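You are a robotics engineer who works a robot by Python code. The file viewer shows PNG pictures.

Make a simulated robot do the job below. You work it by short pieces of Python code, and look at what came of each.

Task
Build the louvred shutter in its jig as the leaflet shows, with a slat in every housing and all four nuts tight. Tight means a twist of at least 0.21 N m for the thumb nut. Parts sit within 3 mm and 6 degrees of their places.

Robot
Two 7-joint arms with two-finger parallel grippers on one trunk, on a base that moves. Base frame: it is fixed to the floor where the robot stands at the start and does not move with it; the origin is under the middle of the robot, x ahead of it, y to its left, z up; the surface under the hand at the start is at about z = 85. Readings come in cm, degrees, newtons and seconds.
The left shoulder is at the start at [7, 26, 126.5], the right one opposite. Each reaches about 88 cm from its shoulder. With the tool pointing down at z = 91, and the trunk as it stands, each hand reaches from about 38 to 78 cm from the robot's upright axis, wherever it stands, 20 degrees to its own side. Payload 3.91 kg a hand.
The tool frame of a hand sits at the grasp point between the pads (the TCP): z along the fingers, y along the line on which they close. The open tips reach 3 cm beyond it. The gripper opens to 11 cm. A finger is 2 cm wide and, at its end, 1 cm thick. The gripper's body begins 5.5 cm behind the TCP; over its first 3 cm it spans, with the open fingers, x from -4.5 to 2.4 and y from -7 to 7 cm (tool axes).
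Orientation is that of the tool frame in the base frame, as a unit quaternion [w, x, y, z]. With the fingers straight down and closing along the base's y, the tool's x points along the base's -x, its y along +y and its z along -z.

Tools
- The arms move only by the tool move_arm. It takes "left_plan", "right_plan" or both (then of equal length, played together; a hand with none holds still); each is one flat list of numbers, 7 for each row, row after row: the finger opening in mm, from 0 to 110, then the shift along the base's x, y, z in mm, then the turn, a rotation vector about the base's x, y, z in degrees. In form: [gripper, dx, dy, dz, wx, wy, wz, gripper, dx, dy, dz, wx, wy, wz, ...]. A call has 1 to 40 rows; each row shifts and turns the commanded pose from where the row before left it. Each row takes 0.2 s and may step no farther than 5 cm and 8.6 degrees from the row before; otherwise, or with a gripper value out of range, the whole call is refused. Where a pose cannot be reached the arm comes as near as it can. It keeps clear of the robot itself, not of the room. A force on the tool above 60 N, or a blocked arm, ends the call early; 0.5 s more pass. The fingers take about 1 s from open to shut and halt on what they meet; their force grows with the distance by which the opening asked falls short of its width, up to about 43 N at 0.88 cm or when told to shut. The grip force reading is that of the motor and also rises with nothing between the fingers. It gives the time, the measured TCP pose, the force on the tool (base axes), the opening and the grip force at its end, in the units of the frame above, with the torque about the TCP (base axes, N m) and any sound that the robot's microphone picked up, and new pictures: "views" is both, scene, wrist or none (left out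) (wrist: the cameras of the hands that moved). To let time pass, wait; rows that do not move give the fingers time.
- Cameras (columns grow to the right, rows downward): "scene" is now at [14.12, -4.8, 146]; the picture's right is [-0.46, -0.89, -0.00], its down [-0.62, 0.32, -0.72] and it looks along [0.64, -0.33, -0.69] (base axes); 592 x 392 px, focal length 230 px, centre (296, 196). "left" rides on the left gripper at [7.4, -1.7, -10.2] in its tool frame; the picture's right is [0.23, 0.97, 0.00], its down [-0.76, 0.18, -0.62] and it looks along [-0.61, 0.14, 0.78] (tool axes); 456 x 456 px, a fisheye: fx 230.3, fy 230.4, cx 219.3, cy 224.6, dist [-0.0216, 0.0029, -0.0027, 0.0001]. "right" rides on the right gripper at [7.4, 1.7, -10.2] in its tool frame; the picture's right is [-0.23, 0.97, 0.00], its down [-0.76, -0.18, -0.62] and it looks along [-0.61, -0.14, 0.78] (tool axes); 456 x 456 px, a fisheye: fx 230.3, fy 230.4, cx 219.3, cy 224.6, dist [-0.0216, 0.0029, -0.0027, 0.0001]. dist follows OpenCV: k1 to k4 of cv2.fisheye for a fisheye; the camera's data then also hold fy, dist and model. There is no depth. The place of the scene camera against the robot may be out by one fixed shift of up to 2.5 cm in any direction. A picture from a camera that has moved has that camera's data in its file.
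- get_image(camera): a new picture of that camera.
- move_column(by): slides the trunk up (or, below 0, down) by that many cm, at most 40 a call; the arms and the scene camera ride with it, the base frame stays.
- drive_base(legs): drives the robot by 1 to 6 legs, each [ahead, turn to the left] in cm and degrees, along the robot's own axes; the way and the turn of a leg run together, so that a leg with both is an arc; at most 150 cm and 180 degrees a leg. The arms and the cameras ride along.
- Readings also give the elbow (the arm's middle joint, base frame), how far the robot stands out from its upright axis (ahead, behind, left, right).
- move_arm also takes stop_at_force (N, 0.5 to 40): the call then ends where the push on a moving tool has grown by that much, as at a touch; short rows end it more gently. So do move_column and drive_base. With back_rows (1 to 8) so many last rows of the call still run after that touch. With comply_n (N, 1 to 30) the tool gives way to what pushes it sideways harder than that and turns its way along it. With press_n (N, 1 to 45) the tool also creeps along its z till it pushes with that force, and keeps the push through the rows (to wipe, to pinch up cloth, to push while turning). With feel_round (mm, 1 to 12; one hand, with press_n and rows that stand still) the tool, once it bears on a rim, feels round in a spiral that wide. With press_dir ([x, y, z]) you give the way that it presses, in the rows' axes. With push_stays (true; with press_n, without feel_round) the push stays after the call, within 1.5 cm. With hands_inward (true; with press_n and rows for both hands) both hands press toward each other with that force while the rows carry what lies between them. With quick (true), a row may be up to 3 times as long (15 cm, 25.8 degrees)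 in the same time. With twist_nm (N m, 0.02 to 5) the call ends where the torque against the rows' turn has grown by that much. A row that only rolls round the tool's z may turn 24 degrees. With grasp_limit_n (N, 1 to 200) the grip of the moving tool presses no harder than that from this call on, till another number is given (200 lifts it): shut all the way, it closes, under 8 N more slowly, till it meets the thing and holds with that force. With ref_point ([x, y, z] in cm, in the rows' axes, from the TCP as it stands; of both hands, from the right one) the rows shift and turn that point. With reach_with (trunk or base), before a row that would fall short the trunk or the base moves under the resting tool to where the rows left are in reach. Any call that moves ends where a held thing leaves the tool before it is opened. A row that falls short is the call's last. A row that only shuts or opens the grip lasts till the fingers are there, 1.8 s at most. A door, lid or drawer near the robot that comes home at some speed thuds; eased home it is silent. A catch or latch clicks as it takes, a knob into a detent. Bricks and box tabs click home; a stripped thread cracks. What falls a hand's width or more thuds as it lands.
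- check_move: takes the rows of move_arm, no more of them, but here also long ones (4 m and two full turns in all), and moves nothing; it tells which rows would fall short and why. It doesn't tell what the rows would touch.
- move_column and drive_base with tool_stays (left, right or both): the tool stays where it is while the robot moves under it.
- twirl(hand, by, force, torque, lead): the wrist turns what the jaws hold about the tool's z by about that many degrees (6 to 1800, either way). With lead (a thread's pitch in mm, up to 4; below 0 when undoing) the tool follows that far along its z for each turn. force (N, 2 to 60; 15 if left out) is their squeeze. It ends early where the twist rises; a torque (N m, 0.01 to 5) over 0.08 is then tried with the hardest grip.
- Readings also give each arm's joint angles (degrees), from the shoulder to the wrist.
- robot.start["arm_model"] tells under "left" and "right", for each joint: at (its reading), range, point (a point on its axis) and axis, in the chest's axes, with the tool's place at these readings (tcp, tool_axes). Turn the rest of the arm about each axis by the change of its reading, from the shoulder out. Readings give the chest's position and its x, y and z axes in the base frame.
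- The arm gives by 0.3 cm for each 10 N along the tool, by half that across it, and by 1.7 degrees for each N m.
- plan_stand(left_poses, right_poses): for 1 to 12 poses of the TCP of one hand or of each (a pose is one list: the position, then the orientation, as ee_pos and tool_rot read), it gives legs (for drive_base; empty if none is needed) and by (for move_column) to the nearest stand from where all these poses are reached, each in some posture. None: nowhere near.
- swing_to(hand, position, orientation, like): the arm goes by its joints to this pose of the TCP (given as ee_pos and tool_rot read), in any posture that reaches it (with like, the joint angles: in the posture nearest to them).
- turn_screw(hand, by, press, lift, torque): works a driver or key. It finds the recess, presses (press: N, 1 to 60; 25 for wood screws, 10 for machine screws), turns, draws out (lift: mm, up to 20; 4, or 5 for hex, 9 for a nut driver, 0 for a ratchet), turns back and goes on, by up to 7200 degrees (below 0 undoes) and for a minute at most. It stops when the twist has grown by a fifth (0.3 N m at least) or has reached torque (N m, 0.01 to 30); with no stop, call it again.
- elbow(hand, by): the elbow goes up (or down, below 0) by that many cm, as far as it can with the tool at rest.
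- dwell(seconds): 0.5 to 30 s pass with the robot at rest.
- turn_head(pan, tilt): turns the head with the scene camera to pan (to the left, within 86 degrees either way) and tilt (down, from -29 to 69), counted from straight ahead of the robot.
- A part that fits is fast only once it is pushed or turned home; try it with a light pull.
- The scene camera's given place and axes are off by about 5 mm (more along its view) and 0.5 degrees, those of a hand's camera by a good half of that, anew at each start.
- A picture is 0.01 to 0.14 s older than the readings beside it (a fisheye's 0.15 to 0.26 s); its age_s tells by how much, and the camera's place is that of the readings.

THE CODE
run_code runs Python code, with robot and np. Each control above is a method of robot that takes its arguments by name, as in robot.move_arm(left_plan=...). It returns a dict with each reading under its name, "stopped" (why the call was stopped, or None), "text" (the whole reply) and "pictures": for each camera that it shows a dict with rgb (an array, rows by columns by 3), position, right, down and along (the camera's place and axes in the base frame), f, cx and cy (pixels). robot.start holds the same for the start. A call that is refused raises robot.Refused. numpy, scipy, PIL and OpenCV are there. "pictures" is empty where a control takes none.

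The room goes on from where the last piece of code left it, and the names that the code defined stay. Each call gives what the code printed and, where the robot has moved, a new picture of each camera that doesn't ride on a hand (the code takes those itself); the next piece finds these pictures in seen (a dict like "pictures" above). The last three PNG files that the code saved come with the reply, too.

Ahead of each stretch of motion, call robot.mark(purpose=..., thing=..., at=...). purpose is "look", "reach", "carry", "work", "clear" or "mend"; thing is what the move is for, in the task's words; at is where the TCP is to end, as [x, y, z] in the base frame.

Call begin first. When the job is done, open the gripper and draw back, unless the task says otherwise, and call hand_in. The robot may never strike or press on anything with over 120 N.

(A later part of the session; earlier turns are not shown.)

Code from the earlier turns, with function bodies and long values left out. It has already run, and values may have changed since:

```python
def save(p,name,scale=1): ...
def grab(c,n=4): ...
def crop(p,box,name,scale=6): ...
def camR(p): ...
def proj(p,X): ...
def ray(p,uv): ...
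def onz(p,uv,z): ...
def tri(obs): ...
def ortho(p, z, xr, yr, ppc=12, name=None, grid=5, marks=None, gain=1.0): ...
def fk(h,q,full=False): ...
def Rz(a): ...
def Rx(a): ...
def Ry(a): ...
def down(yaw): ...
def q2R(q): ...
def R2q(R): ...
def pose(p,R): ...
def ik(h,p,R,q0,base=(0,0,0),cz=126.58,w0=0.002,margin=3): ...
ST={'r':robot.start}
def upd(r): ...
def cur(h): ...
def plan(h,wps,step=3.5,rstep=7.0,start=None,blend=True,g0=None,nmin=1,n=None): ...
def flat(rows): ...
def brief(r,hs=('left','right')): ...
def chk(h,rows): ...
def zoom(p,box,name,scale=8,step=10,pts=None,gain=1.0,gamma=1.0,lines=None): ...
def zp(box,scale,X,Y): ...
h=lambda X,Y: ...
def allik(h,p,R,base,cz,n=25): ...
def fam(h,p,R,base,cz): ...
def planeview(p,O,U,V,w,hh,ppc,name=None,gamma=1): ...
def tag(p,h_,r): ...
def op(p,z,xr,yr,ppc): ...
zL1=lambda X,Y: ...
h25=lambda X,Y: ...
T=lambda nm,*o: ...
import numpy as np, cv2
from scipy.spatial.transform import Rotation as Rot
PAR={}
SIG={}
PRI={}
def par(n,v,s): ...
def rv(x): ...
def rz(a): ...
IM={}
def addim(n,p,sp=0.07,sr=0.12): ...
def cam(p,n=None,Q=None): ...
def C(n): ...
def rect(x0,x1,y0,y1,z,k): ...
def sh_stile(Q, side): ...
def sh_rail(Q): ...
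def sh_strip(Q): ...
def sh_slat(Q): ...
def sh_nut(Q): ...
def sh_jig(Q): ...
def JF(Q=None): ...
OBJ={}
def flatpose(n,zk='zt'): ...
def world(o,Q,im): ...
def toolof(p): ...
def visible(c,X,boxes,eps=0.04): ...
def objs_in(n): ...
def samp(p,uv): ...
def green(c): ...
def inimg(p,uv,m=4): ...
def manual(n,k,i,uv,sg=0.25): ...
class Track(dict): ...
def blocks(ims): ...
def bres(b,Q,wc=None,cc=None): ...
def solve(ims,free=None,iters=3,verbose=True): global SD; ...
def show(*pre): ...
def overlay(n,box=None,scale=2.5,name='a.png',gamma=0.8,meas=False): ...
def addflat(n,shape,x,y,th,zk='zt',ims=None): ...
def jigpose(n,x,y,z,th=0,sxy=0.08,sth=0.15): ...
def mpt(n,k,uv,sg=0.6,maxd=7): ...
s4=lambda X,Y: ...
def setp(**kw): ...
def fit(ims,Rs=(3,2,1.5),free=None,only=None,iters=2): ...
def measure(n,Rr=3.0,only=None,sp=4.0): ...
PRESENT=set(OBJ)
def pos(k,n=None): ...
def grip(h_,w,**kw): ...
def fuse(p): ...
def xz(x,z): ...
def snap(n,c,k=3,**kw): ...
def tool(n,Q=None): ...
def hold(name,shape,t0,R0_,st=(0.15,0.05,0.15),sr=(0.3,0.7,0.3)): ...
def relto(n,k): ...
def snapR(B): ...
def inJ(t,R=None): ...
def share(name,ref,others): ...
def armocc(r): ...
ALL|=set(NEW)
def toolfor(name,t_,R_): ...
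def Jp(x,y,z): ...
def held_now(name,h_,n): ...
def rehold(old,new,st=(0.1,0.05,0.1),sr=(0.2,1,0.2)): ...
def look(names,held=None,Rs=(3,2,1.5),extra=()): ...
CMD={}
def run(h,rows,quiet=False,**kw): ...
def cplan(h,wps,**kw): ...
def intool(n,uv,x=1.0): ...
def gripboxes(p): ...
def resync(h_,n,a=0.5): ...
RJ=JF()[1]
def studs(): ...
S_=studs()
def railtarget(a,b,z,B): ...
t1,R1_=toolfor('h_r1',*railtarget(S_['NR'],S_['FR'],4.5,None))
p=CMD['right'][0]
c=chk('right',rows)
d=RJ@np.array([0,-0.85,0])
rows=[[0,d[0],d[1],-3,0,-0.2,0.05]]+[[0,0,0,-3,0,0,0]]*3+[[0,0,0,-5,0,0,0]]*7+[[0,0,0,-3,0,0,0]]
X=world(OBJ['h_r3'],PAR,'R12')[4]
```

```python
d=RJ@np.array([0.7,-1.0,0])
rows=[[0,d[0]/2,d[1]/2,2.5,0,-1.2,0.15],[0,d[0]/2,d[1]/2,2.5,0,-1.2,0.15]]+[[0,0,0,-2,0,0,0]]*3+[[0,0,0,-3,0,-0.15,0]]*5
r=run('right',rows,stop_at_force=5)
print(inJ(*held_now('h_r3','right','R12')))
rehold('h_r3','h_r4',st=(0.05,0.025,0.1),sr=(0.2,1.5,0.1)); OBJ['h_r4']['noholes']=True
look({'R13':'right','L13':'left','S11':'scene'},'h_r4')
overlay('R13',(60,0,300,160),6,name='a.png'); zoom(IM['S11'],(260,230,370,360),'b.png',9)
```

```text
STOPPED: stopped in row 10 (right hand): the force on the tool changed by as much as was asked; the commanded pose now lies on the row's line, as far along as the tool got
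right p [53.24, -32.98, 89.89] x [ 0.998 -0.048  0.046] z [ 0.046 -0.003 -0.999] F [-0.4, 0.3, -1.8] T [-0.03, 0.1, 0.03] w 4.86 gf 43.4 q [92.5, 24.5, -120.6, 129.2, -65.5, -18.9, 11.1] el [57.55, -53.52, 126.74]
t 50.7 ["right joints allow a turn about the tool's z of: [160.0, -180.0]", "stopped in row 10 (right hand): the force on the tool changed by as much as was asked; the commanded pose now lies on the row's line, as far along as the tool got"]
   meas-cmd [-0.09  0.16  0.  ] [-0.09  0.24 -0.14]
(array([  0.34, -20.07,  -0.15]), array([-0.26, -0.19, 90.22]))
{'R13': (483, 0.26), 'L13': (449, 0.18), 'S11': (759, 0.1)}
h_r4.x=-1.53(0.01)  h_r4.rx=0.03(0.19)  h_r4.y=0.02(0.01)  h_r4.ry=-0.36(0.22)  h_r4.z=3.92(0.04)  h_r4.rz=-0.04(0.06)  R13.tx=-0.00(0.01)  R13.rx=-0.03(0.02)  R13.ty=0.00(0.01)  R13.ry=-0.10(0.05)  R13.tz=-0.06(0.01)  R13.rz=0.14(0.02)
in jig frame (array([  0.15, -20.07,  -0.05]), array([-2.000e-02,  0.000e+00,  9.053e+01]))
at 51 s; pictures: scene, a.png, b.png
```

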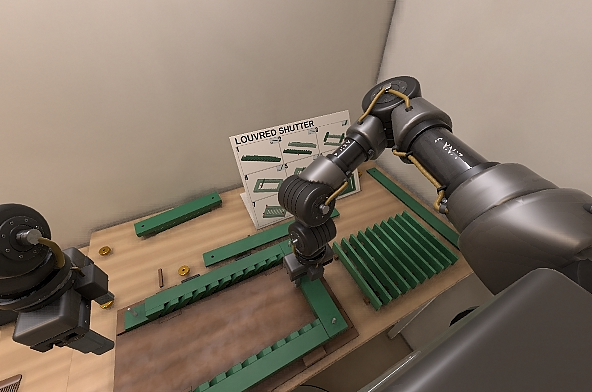

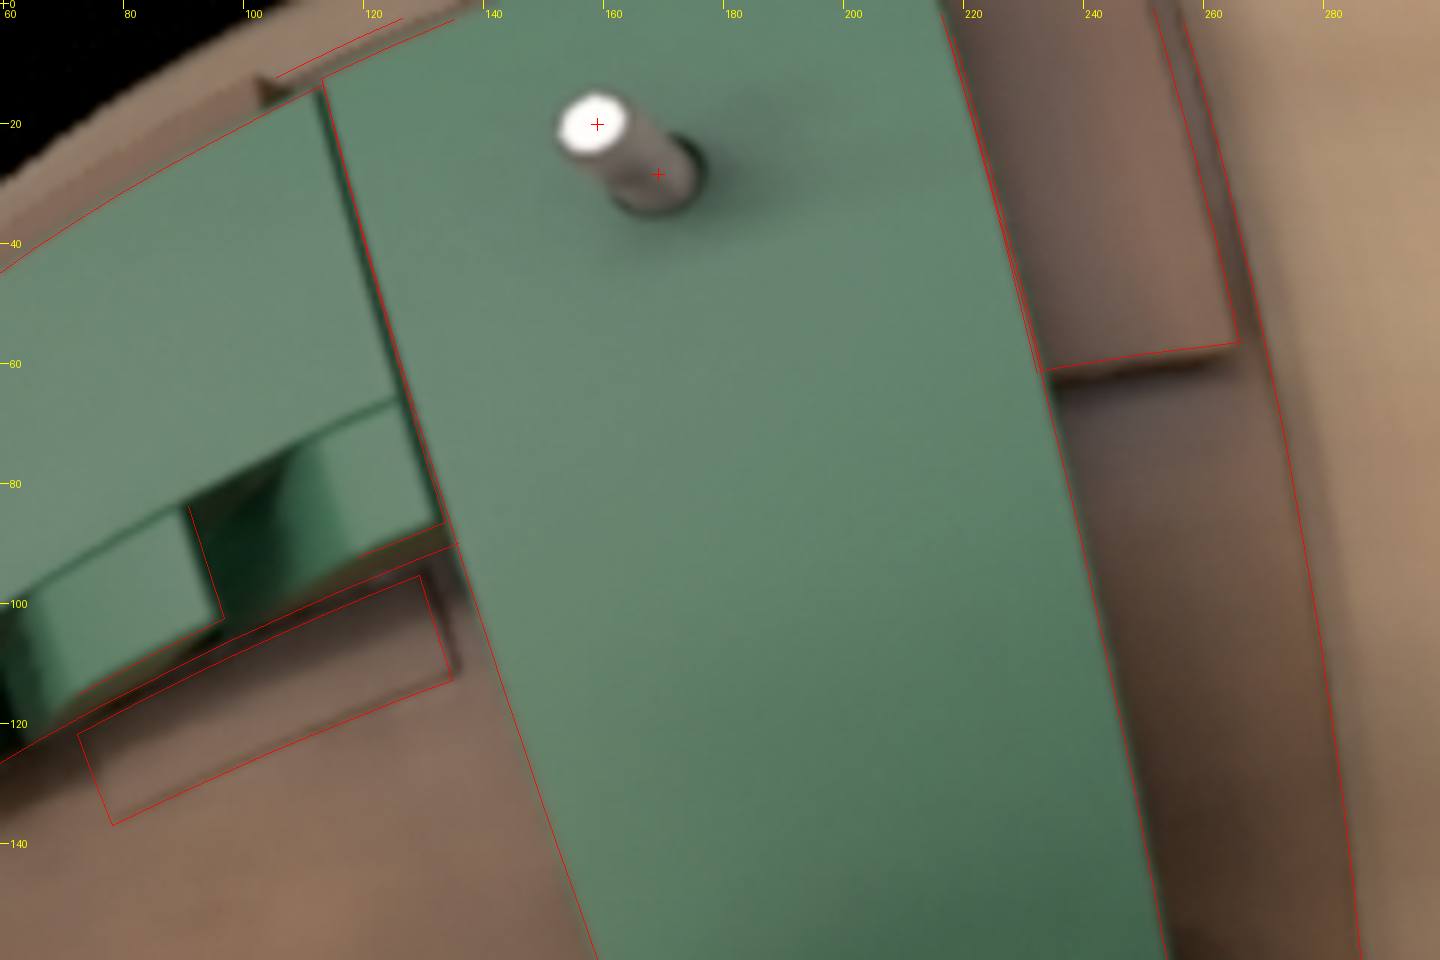

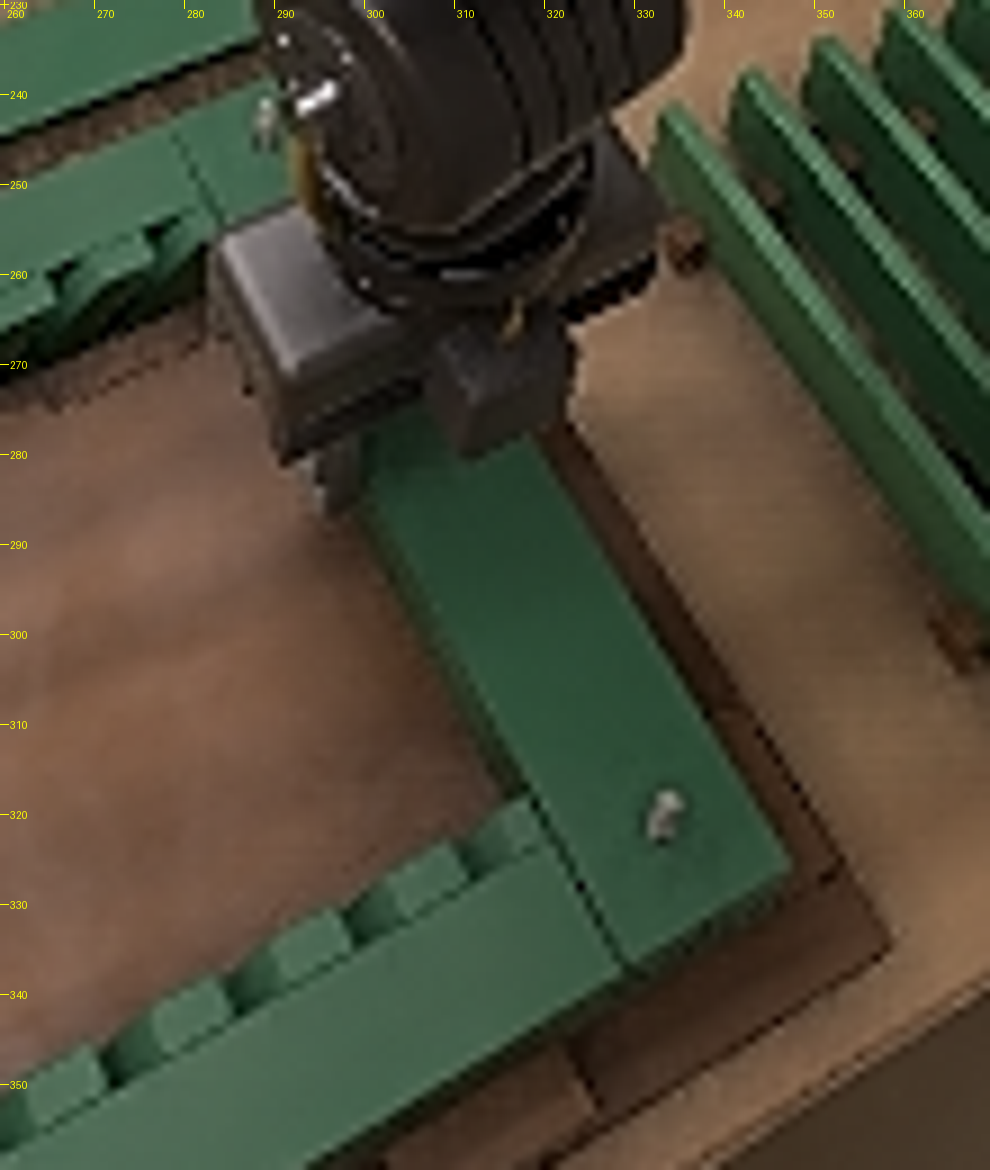

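```python
s0=np.array([PAR['sl0.x'],PAR['sl0.y'],0]); ys=180+PAR['sl0.th']
robot.mark(purpose='clear',thing='first rail',at=list(s0+[0,0,103]))
r=grip('right',64,quiet=True); p=CMD['right'][0]
rows=cplan('right',[(p+[0,0,5.5],None,64),((51,-39,101),down(ys),45),(s0+[0,0,103],down(ys),24)])
r=run('right',rows)
PRESENT.discard('h_r4')
OBJ['rl1p']=dict(shape=sh_rail,pose=jigpose('rl1p',lambda Q:0,lambda Q:-Q['sy']/2,lambda Q:0,90,0.12,0.4),ims=set(),noholes=True); PRESENT.add('rl1p')
def reseat(old,new):
    "a part in the jig that may have shifted"
    o=OBJ[old]; side=1 if old.startswith('st1') else -1
    OBJ[new]=dict(shape=o['shape'],pose=jigpose(new,lambda Q:side*Q['sx']/2,lambda Q:0,lambda Q:0),ims=set()); PRESENT.discard(old); PRESENT.add(new)
reseat('st1','st1b'); reseat('st2p','st2b')
look({'R14':'right','L14':'left','S12':'scene'},extra=('st1b','st2b','rl1p'))
print('body',[intool('L3',h25(*u),2.4).tolist() for u in [(158,608),(915,718),(93,722),(955,820),(100,752),(30,905),(990,950)]])
# room corner: plane through the camera and the corner line
for n,a,b in [('S1',h25(1001,0),h25(925,310)),('S2',h25(991,0),h25(975,70))]:
    p=C(n); print(n,p['position'][:2],[np.round(ray(p,u)[:2]/np.linalg.norm(ray(p,u)[:2]),4) for u in (a,b)])
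print('right wall',[np.round(onz(C('R0'),h(*u),0),1) for u in [(250,0),(268,100),(292,182)]])
print('table far edge',[np.round(onz(C('L3'),h25(*u),84.95),1) for u in [(130,110),(130,300),(150,450),(195,610)]])
overlay('R14',name='a.png'); zoom(IM['S1'],(330,0,450,160),'b.png',7,gamma=1.3)
```

```text
right p [49.72, -42.26, 101.85] x [ 0.999 -0.052 -0.004] z [-0.004  0.004 -1.   ] F [-0.9, 0.6, 0.1] T [0.01, 0.0, 0.0] w 2.88 gf 0.0 q [128.4, 33.0, -146.5, 143.9, -45.6, -3.8, 3.7] el [48.62, -58.89, 145.03]
t 54.3 ['right hand out of reach, approached as far as the arm can: row 7 (row 7: joint 3, 4 at its end (1 is at the shoulder); short by 2.1 cm and 0.0 degrees)', "right joints allow a turn about the tool's z of: [160.0, -170.0]"]
   meas-cmd [ 1.5   2.94 -1.15] [0.24 0.22 0.05]
{'R14': (1267, 0.17), 'L14': (463, 0.17), 'S12': (898, 0.09)}
rl1p.x=0.11(0.02)  rl1p.y=-0.06(0.01)  rl1p.th=0.21(0.10)  st1b.x=0.04(0.01)  st1b.y=0.02(0.01)  st1b.th=0.05(0.04)  st2b.x=-0.00(0.01)  st2b.y=-0.03(0.02)  st2b.th=0.14(0.04)  R14.tx=0.04(0.02)  R14.rx=0.03(0.02)  R14.ty=0.12(0.01)  R14.ry=0.01(0.05)  R14.tz=0.06(0.01)  R14.rz=-0.04(0.02)
body [[2.4, -5.37, -5.76], [2.4, 5.24, -5.78], [2.4, -5.37, -7.54], [2.4, 5.19, -7.63], [2.4, -5.11, -7.84], [2.4, -5.22, -9.69], [2.4, 5.04, -9.66]]
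S1 [13.8943518 -3.2010424] [array([ 0.6863, -0.7273]), array([ 0.686 , -0.7276])]
S2 [ 29.89878296 -16.35768586] [array([ 0.667, -0.745]), array([ 0.6666, -0.7455])]
right wall [array([-26.6, -83.5,   0. ]), array([  7.1, -86.6,   0. ]), array([ 32.7, -87.2,   0. ])]
table far edge [array([ 99.7, -15.7,  85. ]), array([100.2,  -7.2,  85. ]), array([100.8,   0.3,  85. ]), array([101.3,  10.7,  85. ])]
at 54 s; pictures: scene, a.png, b.png
```

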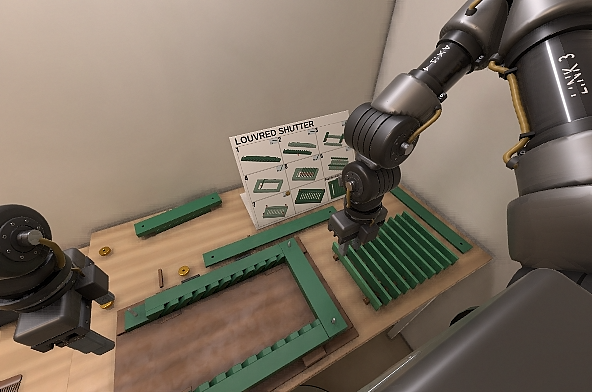

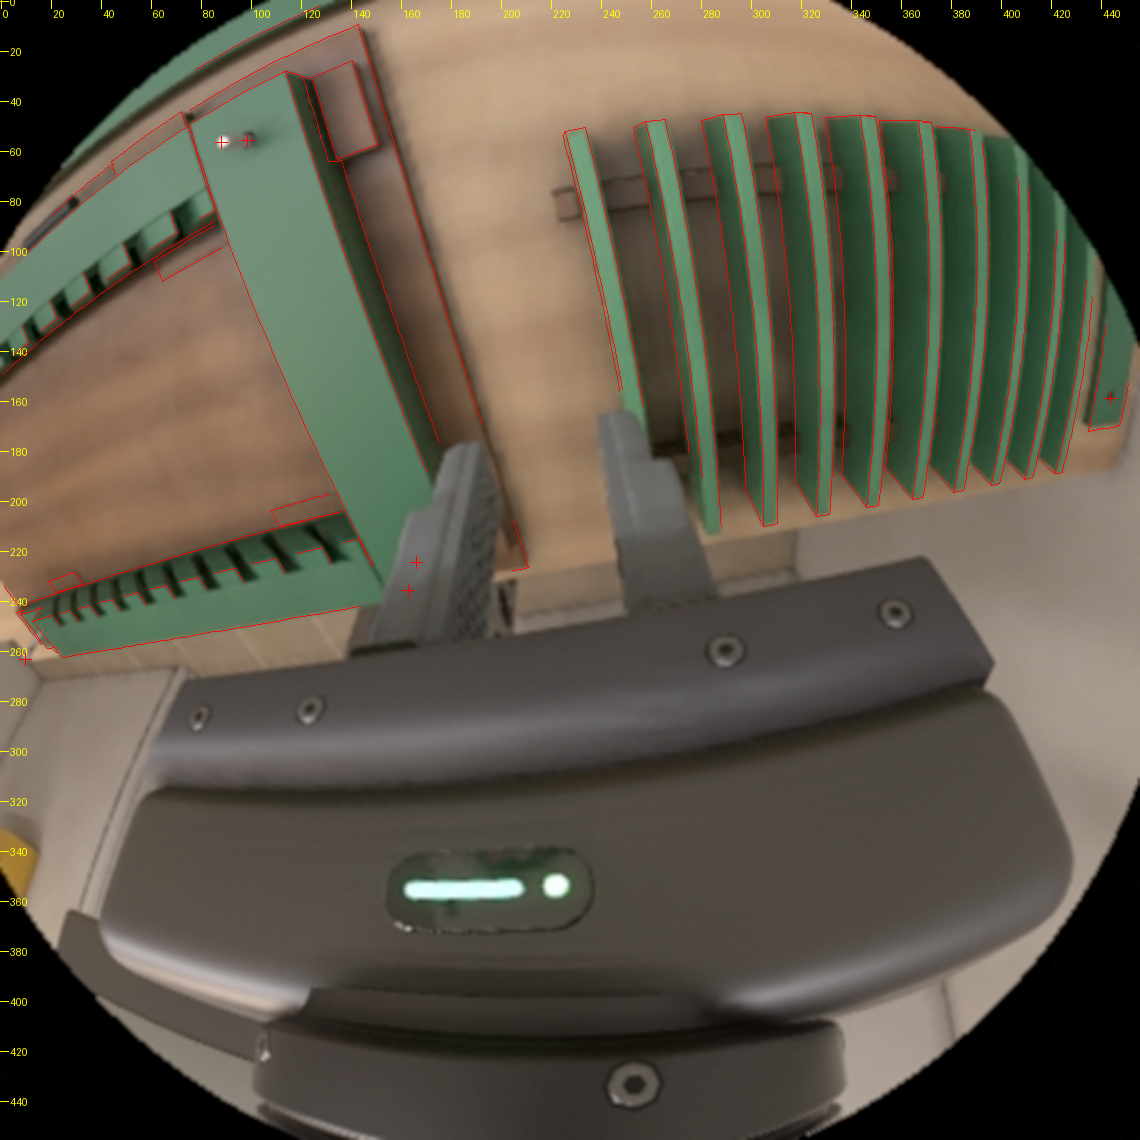

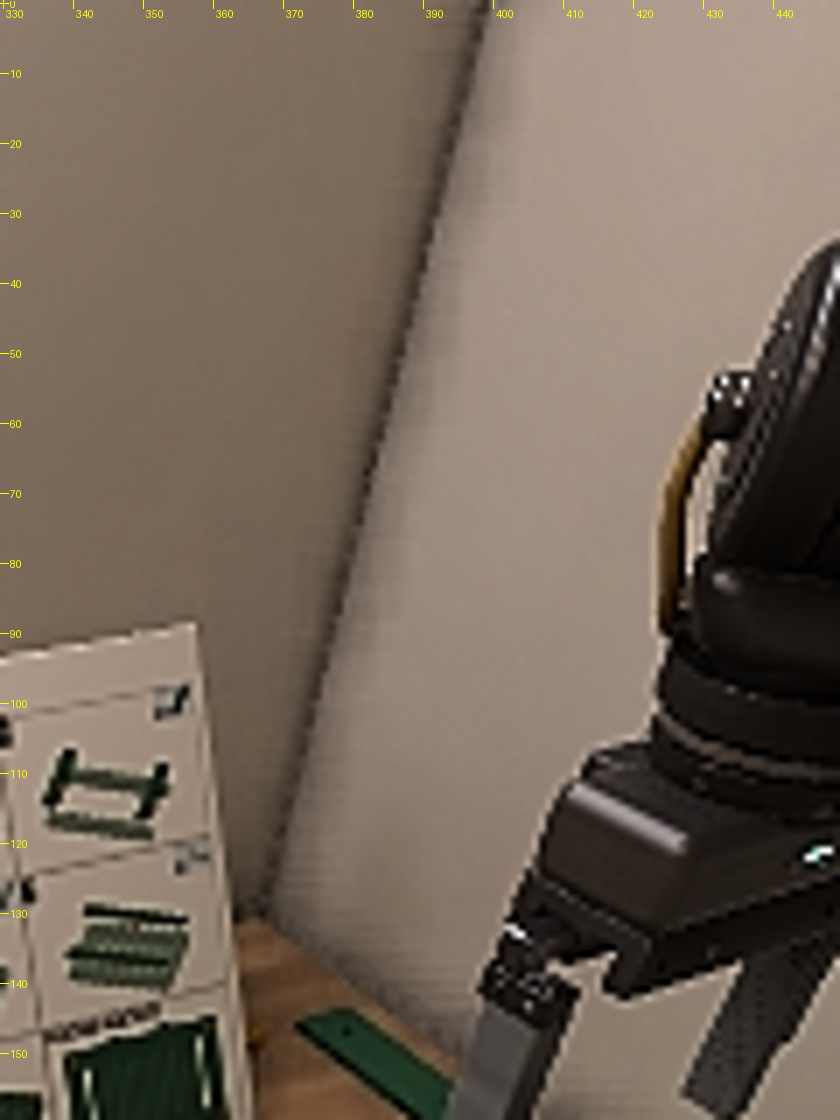

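```python
def drive(legs,**kw):
    b0=np.array(ST['r']['robot x, y, heading']); r=upd(robot.drive_base(legs=legs,**kw)); b1=np.array(r['robot x, y, heading'])
    D=Rz(b1[2]-b0[2]); print('base',b1,r['stopped'])
    for h_ in CMD:
        p,R=CMD[h_]; CMD[h_]=[D@(p-[b0[0],b0[1],0])+[b1[0],b1[1],0],D@R]
        e=cur(h_)[0]-CMD[h_][0]; er=np.degrees(Rot.from_matrix(cur(h_)[1]@CMD[h_][1].T).as_rotvec()); print(h_,np.round(cur(h_)[0],2),'meas-cmd',np.round(e,2),np.round(er,2))
    return r
t_,R_=pos('rl2'); g2=t_+R_@np.array([0,1.5,0]); g2[2]=88.9; yaw2=PAR['rl2.th']+270
q,e,el=ik('left',g2,down(yaw2),[95,0,-130,45,-58,30,70],(16.1,-12.3,-27),126.4); print(np.round(q),e,el)
q,e,el=ik('left',g2+[0,0,7],down(yaw2),[95,0,-130,45,-58,30,70],(16.1,-12.3,-27),126.4); print(np.round(q),e,el)
robot.mark(purpose='reach',thing='second rail',at=list(g2))
r=drive([[0,-25]])
CMD['left'][0]=(CMD['left'][0]+cur('left')[0])/2
rows=cplan('left',[((78,-10,104),down(262),66),(g2+[-3,0,10],down(yaw2),64),(g2+[-0.2,0,6],down(yaw2),64)])
c=chk('left',np.vstack([rows,[[64,0,0,-60,0,0,0]]]))
if 'every row' in c['text']:
    r=run('left',rows)
    look({'L15':'left'},extra=('rl2.',)); overlay('L15',name='a.png')
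```

```text
[  90.   21. -137.   41.  -55.   33.   62.] 0.0002547137249956321 [ 71.51648598   1.50466967 123.8816592 ]
[  98.   23. -136.   48.  -60.   33.   62.] 0.0002692016378789542 [ 71.70895309   2.98406398 129.25821176]
base [ 16.02 -12.61 -26.9 ] None
right [ 34.12 -53.48 101.9 ] meas-cmd [ 2.71  2.49 -1.1 ] [0.42 0.25 0.06]
left [ 59.12 -14.19 107.75] meas-cmd [ 0.01  0.38 -0.25] [ 0.23  0.28 -0.36]
check: every row is in reach
left p [93.2, -6.79, 94.69] x [-0.064  0.998  0.006] z [-0.003  0.006 -1.   ] F [0.7, -0.6, -0.6] T [0.0, -0.02, 0.01] w 6.48 gf 0.0 q [94.6, 24.4, -127.9, 45.4, -65.9, 27.6, 56.1] el [71.79, 3.37, 127.62]
t 59.4 ["left joints allow a turn about the tool's z of: [240.0, -130.0]"]
   meas-cmd [-0.22  0.23 -0.21] [ 0.32  0.17 -0.57]
{'L15': (200, 0.18)}
rl2.x=93.62(0.04)  rl2.y=-8.62(0.04)  rl2.th=4.14(0.10)  L15.tx=-0.01(0.05)  L15.rx=0.05(0.08)  L15.ty=0.03(0.05)  L15.ry=0.01(0.08)  L15.tz=-0.10(0.04)  L15.rz=0.03(0.08)
at 59 s; pictures: scene, a.png
```

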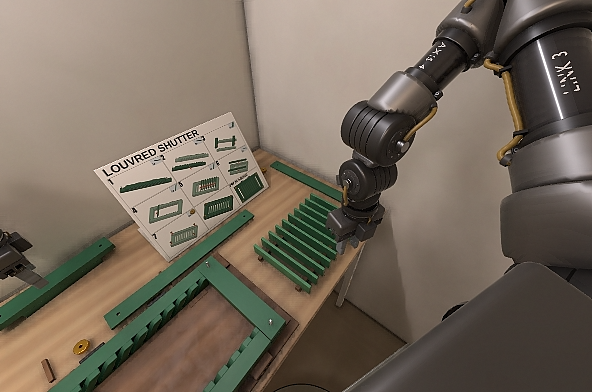

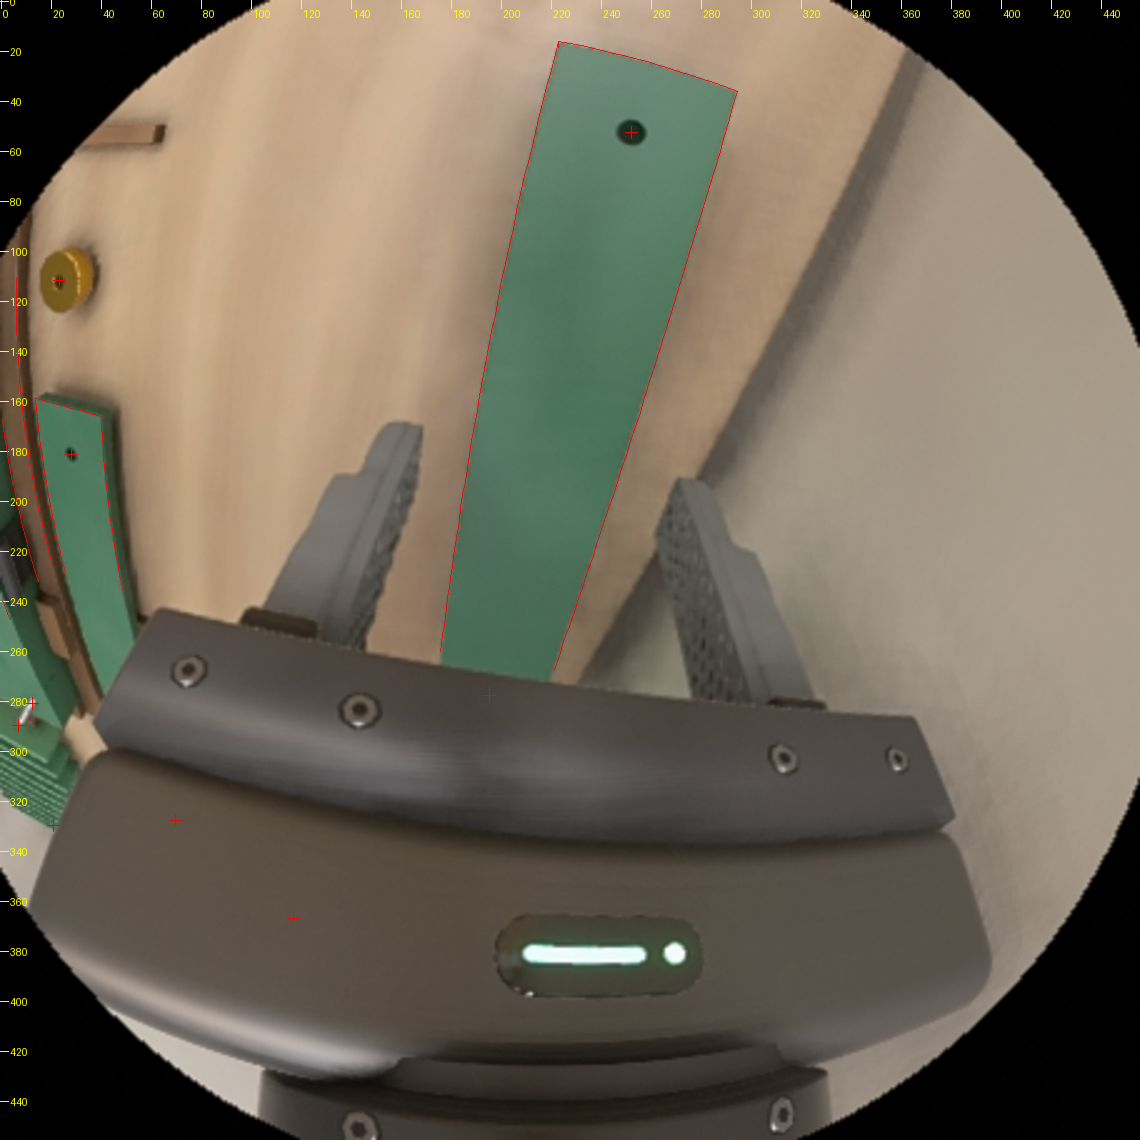

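```python
CMD['left'][1]=rv([0.25,0.2,-0.42])@CMD['left'][1]; resync('left','L15',0.7)
t_,R_=pos('rl2'); g2=t_+R_@np.array([0,1.5,0]); g2[2]=88.85; yaw2=PAR['rl2.th']+270
rows=cplan('left',[(g2+[0,0,3.5],down(yaw2),64),(g2,down(yaw2),62)],step=2.2)
r=run('left',np.vstack([rows,[[0,0,0,0,0,0,0]]]))
PRESENT.discard('rl2'); snap('L16','left'); a,B=relto('L16','rl2'); print(a,np.round(B,3))
hold('h_q1',sh_rail,[a[0],0,a[2]],snapR(B),st=(0.1,0.025,0.1),sr=(0.2,0.4,0.12)); OBJ['h_q1']['ims'].add('L16'); ALL.add('L16')
fit(['L16'],(4,2.5,1.5),free=lambda k:k.startswith(('L16.','h_q1.'))); show('L16.','h_q1.')
overlay('L16',name='a.png')
```

```text
left p [93.46, -7.07, 89.0] x [-0.075  0.997 -0.004] z [-0.004 -0.004 -1.   ] F [-0.2, 0.4, 0.5] T [0.17, -0.01, 0.03] w 4.86 gf 42.9 q [87.4, 21.4, -128.6, 37.3, -61.3, 29.1, 55.6] el [71.7, 1.7, 123.07]
t 62.0 ["left joints allow a turn about the tool's z of: [240.0, -140.0]"]
   meas-cmd [-0.06  0.05  0.15] [-0.25  0.23  0.15]
[-1.56914612  0.03834856  4.05324314] [[-0.004  1.    -0.004]
 [ 1.     0.004 -0.005]
 [-0.005 -0.004 -1.   ]]
{'L16': (91, 0.09)}
L16.tx=-0.02(0.06)  L16.rx=-0.02(0.12)  L16.ty=0.00(0.07)  L16.ry=0.04(0.10)  L16.tz=0.03(0.06)  L16.rz=-0.01(0.12)  h_q1.x=-1.56(0.01)  h_q1.rx=-0.09(0.18)  h_q1.y=-0.02(0.01)  h_q1.ry=0.46(0.19)  h_q1.z=4.04(0.03)  h_q1.rz=-0.01(0.06)
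at 62 s; pictures: scene, a.png
```

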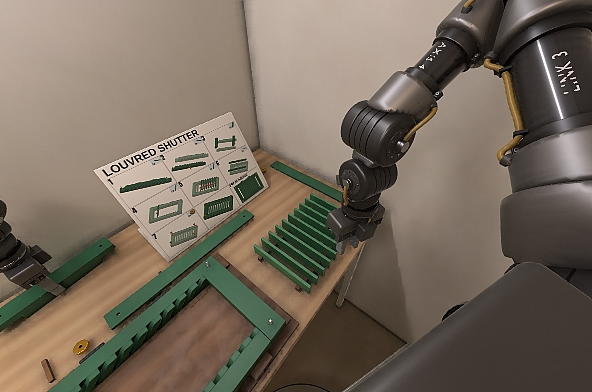

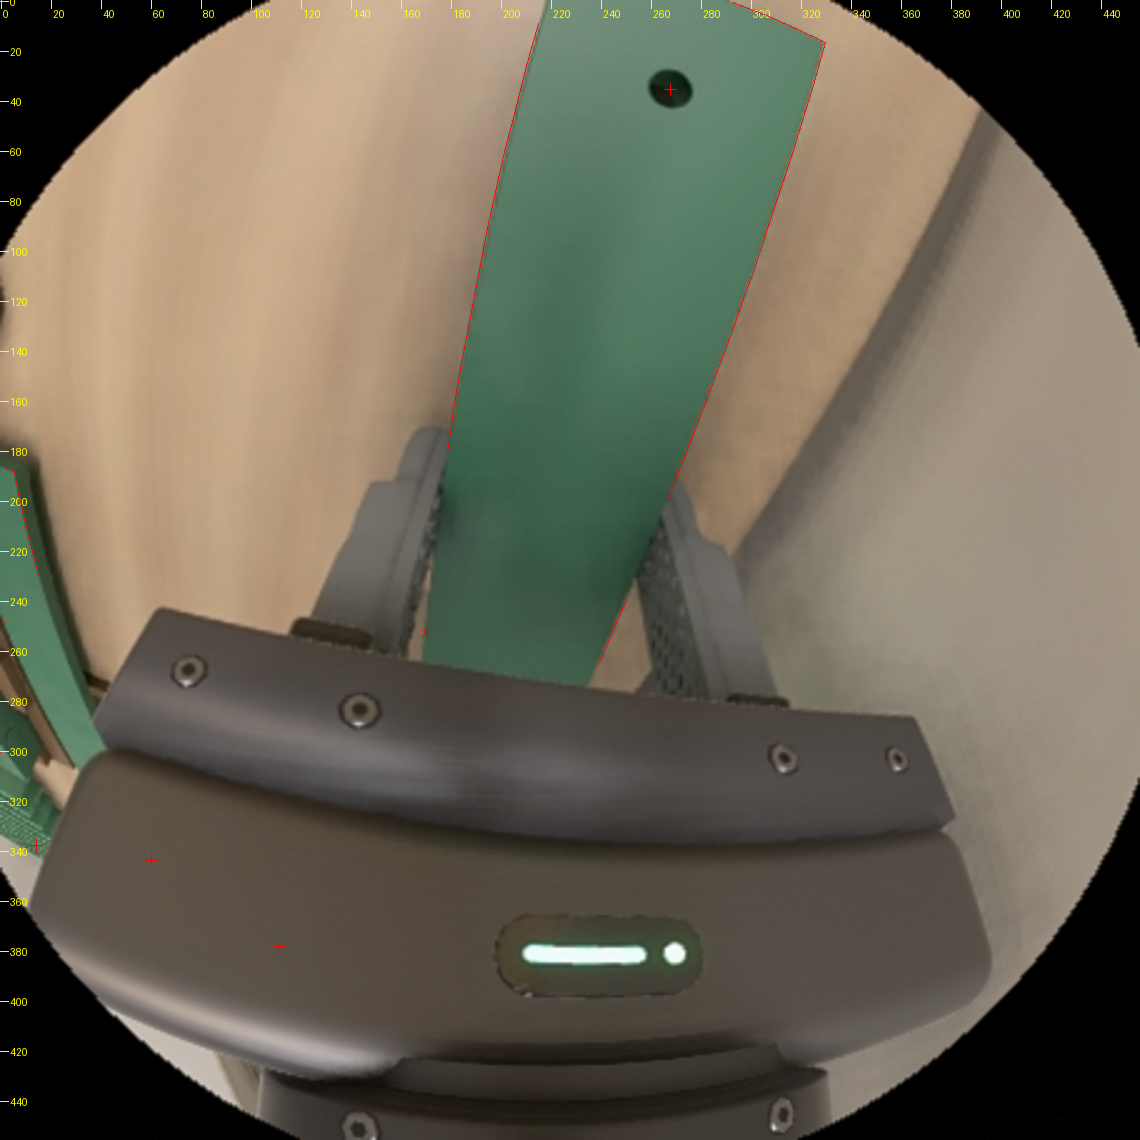

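```python
def studs(a='st1b',b='st2b'):
    out={}
    for k,nm in ((a,'F'),(b,'N')):
        X=world(OBJ[k],PAR,None)[4]; out[nm+'L']=X[0]; out[nm+'R']=X[1]
    return out
S_=studs(); print({k:inJ(v) for k,v in S_.items()})
print(OBJ['h_q1']['rel']()[1].round(2))
t2,R2_=toolfor('h_q1',*railtarget(S_['FL'],S_['NL'],4.5,None)); print(t2,R2_[:,0])
b=np.array(ST['r']['robot x, y, heading']); D=Rz(-25); bb=np.array([b[0],b[1],0]); pre=D@(t2+[0,0,5]-bb)+bb
p=CMD['left'][0]
rows=cplan('left',[(p+[-0.5,0,5],None),((83,-8,99),down(262)),(pre,D@R2_)],rstep=7.8)
c=chk('left',rows); print(len(rows),pre)
if 'every row' in c['text']:
    robot.mark(purpose='carry',thing='second rail',at=list(t2-[0,0,4.5]))
    r=run('left',rows)
    r=drive([[0,25]])
```

```text
{'FL': array([11.26, 20.  ,  5.56]), 'FR': array([ 11.29, -19.95,   5.56]), 'NL': array([-11.28,  19.94,   5.56]), 'NR': array([-11.18, -20.01,   5.56])}
[[ 0.    1.   -0.01]
 [ 1.   -0.   -0.  ]
 [-0.   -0.01 -1.  ]]
[55.55979465  6.91773041 94.3889249 ] [ 0.99862784 -0.05175936 -0.00796282]
check: every row is in reach
20 [ 60.10893619 -11.61787897  99.3889249 ]
left p [60.3, -11.61, 99.6] x [ 0.888 -0.461 -0.009] z [-0.006  0.008 -1.   ] F [0.8, -0.3, -1.2] T [-0.01, -0.02, 0.02] w 4.86 gf 42.9 q [107.0, 29.2, -116.9, 133.5, -66.7, -1.0, 10.0] el [71.05, 6.62, 135.62]
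t 66.5 ["left joints allow a turn about the tool's z of: [180.0, -160.0]"]
   meas-cmd [0.19 0.01 0.21] [0.15 0.   0.53]
base [ 16.54 -12.39  -2.6 ] None
right [ 49.53 -42.48 101.91] meas-cmd [ 1.19  3.15 -1.09] [0.47 0.33 0.3 ]
left [56.03  6.16 99.63] meas-cmd [-0.31 -0.42  0.24] [0.25 0.46 0.21]
at 68 s; pictures: scene
```

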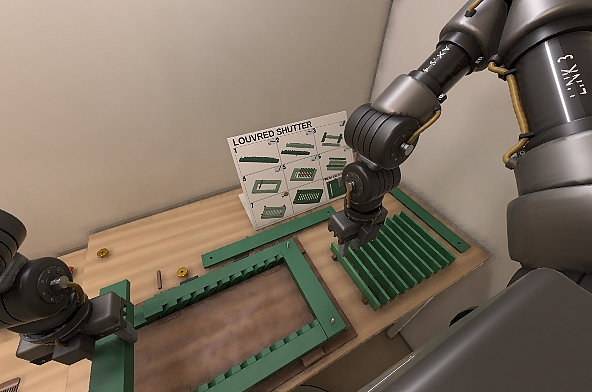

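```python
p,R=cur('left'); CMD['left']=[p-np.array([0.05,0,0.15]),rv([-0.1,-0.2,-0.3])@R]
rows=cplan('left',[(t2+[0,0,3],R2_),(t2,R2_)],step=1.8)
r=run('left',rows)
rehold('h_q1','h_q2',st=(0.03,0.025,0.05),sr=(0.2,0.5,0.1)); OBJ['h_q2']['noholes']=True
look({'L17':'left','R15':'right','S13':'scene'},'h_q2')
X=world(OBJ['h_q2'],PAR,'L17')[4]; print('holes-studs F,N',inJ(X[0])-inJ(S_['FL']),inJ(X[1])-inJ(S_['NL']))
overlay('L17',name='a.png'); overlay('S13',(40,240,220,392),7,name='b.png')
```

```text
left p [55.5, 7.12, 94.46] x [ 0.999 -0.046 -0.008] z [-0.008  0.    -1.   ] F [0.1, -0.7, -2.1] T [-0.01, -0.01, 0.01] w 4.86 gf 43.1 q [99.4, 29.7, -119.4, 131.2, -65.8, -9.1, 7.3] el [59.22, 27.72, 131.19]
t 70.2 ["left joints allow a turn about the tool's z of: [180.0, -160.0]"]
   meas-cmd [-0.06  0.2   0.07] [-0.1   0.01  0.33]
{'L17': (440, 0.24), 'R15': (1266, 0.17), 'S13': (800, 0.1)}
h_q2.x=-1.52(0.01)  h_q2.rx=0.03(0.18)  h_q2.y=-0.01(0.01)  h_q2.ry=-0.44(0.14)  h_q2.z=4.09(0.02)  h_q2.rz=0.08(0.06)  L17.tx=0.13(0.02)  L17.rx=0.07(0.04)  L17.ty=-0.02(0.01)  L17.ry=-0.03(0.07)  L17.tz=-0.03(0.02)  L17.rz=0.00(0.03)
in jig frame (array([ 0.16, 20.17,  4.51]), array([ -0.35,  -0.  , -89.59]))
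holes-studs F,N [0.15 0.25 2.26] [0.23 0.15 2.4 ]
at 70 s; pictures: scene, a.png, b.png
```

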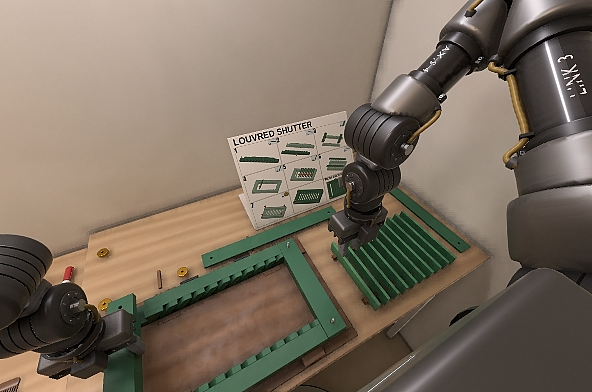

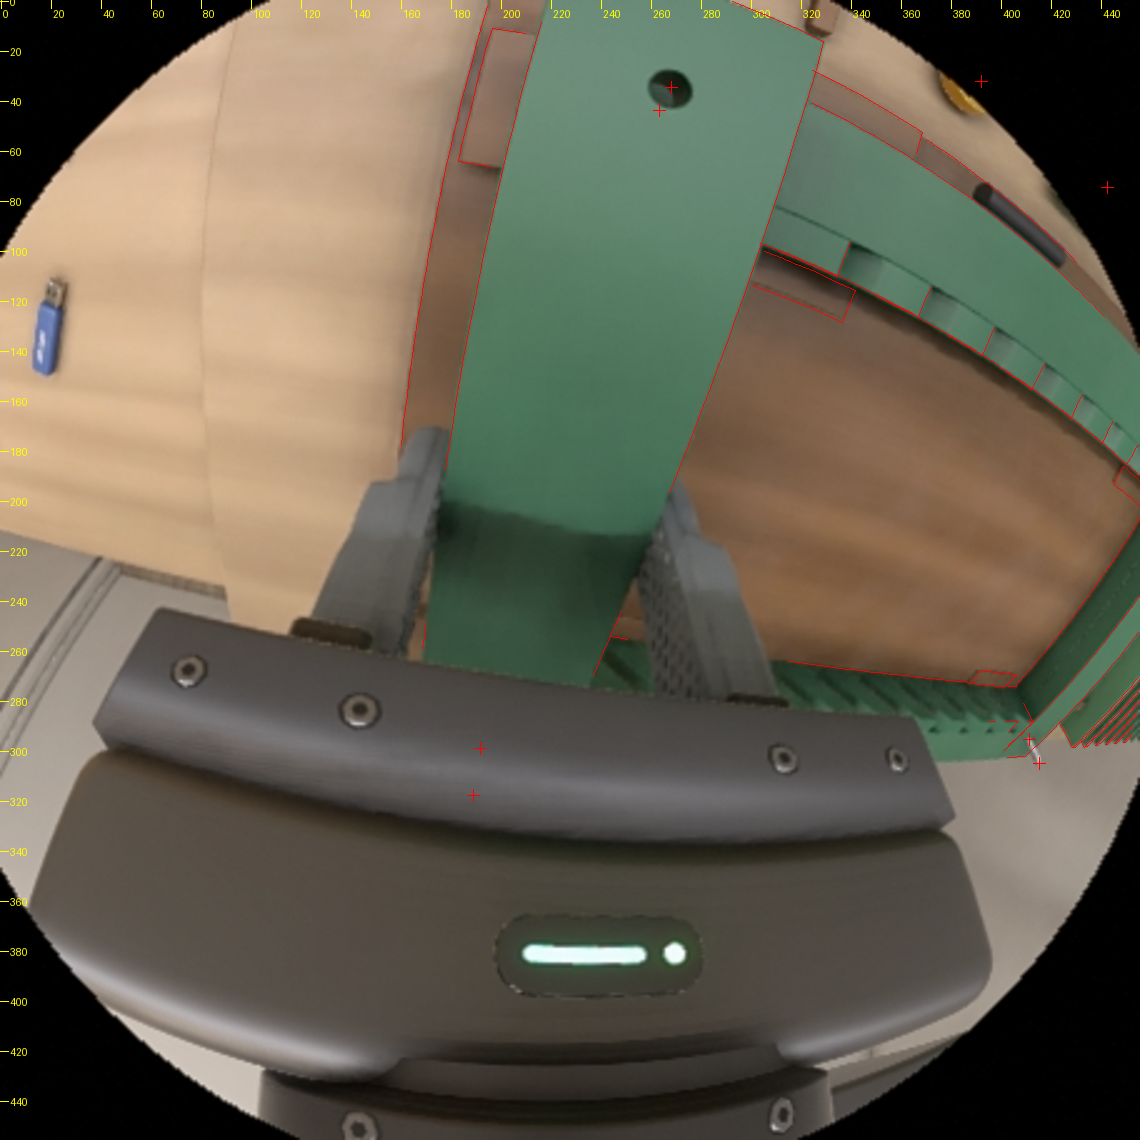

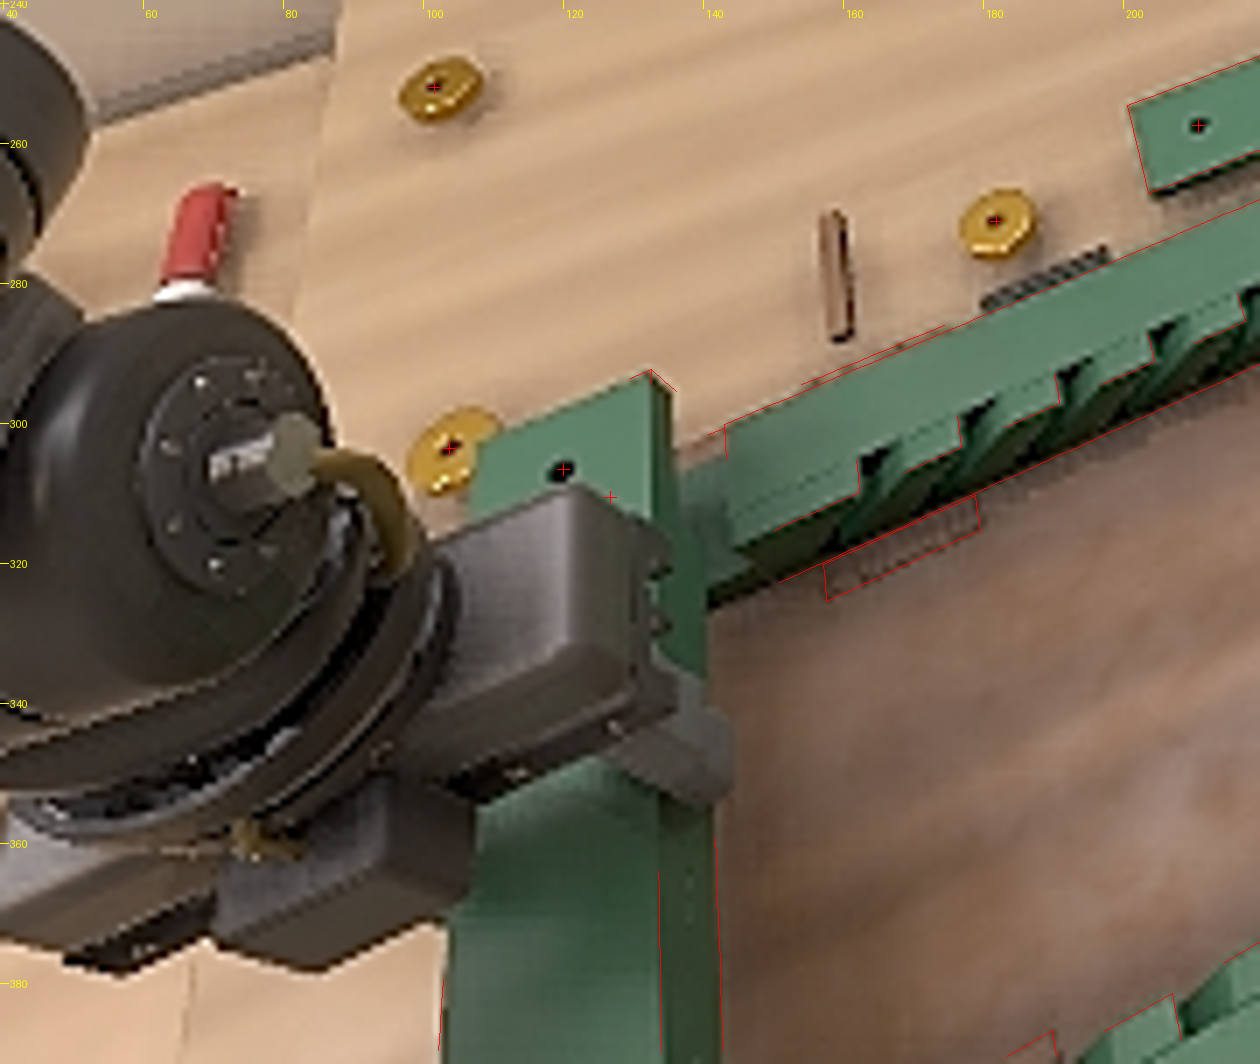

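```python
d=RJ@np.array([-1.8,-1.8,0]); e=RJ@np.array([0,0.6,0])
rows=[[0,d[0],d[1],-1.5,0,-0.1,-0.25]]+[[0,0,0,-2.5,0,0,0]]*3+[[0,0,0,-4,0,0,0],[0,e[0],e[1],-5,0,0,0],[0,0,0,-5,0,0,0]]+[[0,0,0,-3,0,0,0]]*3+[[0,0,0,-4,0,0,0]]*4
r=run('left',rows,stop_at_force=5)
print(inJ(*held_now('h_q2','left','L17')))
rehold('h_q2','h_q3',st=(0.05,0.025,0.1),sr=(0.2,1.5,0.1)); OBJ['h_q3']['noholes']=True
look({'L18':'left','R16':'right','S14':'scene'},'h_q3')
overlay('L18',(160,0,400,160),6,name='a.png'); overlay('S14',(40,240,220,392),7,name='b.png')
```

```text
STOPPED: stopped in row 14 (left hand): the force on the tool changed by as much as was asked; the commanded pose now lies on the row's line, as far along as the tool got
left p [55.46, 6.95, 90.02] x [ 0.999 -0.052 -0.008] z [-0.008  0.    -1.   ] F [0.5, -0.5, -2.7] T [-0.02, -0.07, 0.04] w 4.86 gf 42.8 q [93.6, 28.5, -122.3, 127.0, -62.9, -14.8, 3.5] el [59.69, 27.28, 127.59]
t 73.8 ["left joints allow a turn about the tool's z of: [170.0, -170.0]", "stopped in row 14 (left hand): the force on the tool changed by as much as was asked; the commanded pose now lies on the row's line, as far along as the tool got"]
   meas-cmd [0.09 0.14 0.  ] [-0.1   0.11  0.24]
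(array([ 0.13, 20.01,  0.07]), array([ -0.35,  -0.  , -89.94]))
{'L18': (310, 0.24), 'R16': (1255, 0.18), 'S14': (798, 0.09)}
h_q3.x=-1.54(0.01)  h_q3.rx=-0.04(0.18)  h_q3.y=-0.01(0.01)  h_q3.ry=0.60(0.16)  h_q3.z=4.15(0.02)  h_q3.rz=0.02(0.06)  L18.tx=0.03(0.02)  L18.rx=0.36(0.05)  L18.ty=-0.10(0.01)  L18.ry=0.09(0.08)  L18.tz=0.06(0.02)  L18.rz=-0.07(0.04)
in jig frame (array([-0.04, 20.  ,  0.05]), array([  0.1 ,   0.26, -90.02]))
at 74 s; pictures: scene, a.png, b.png
```

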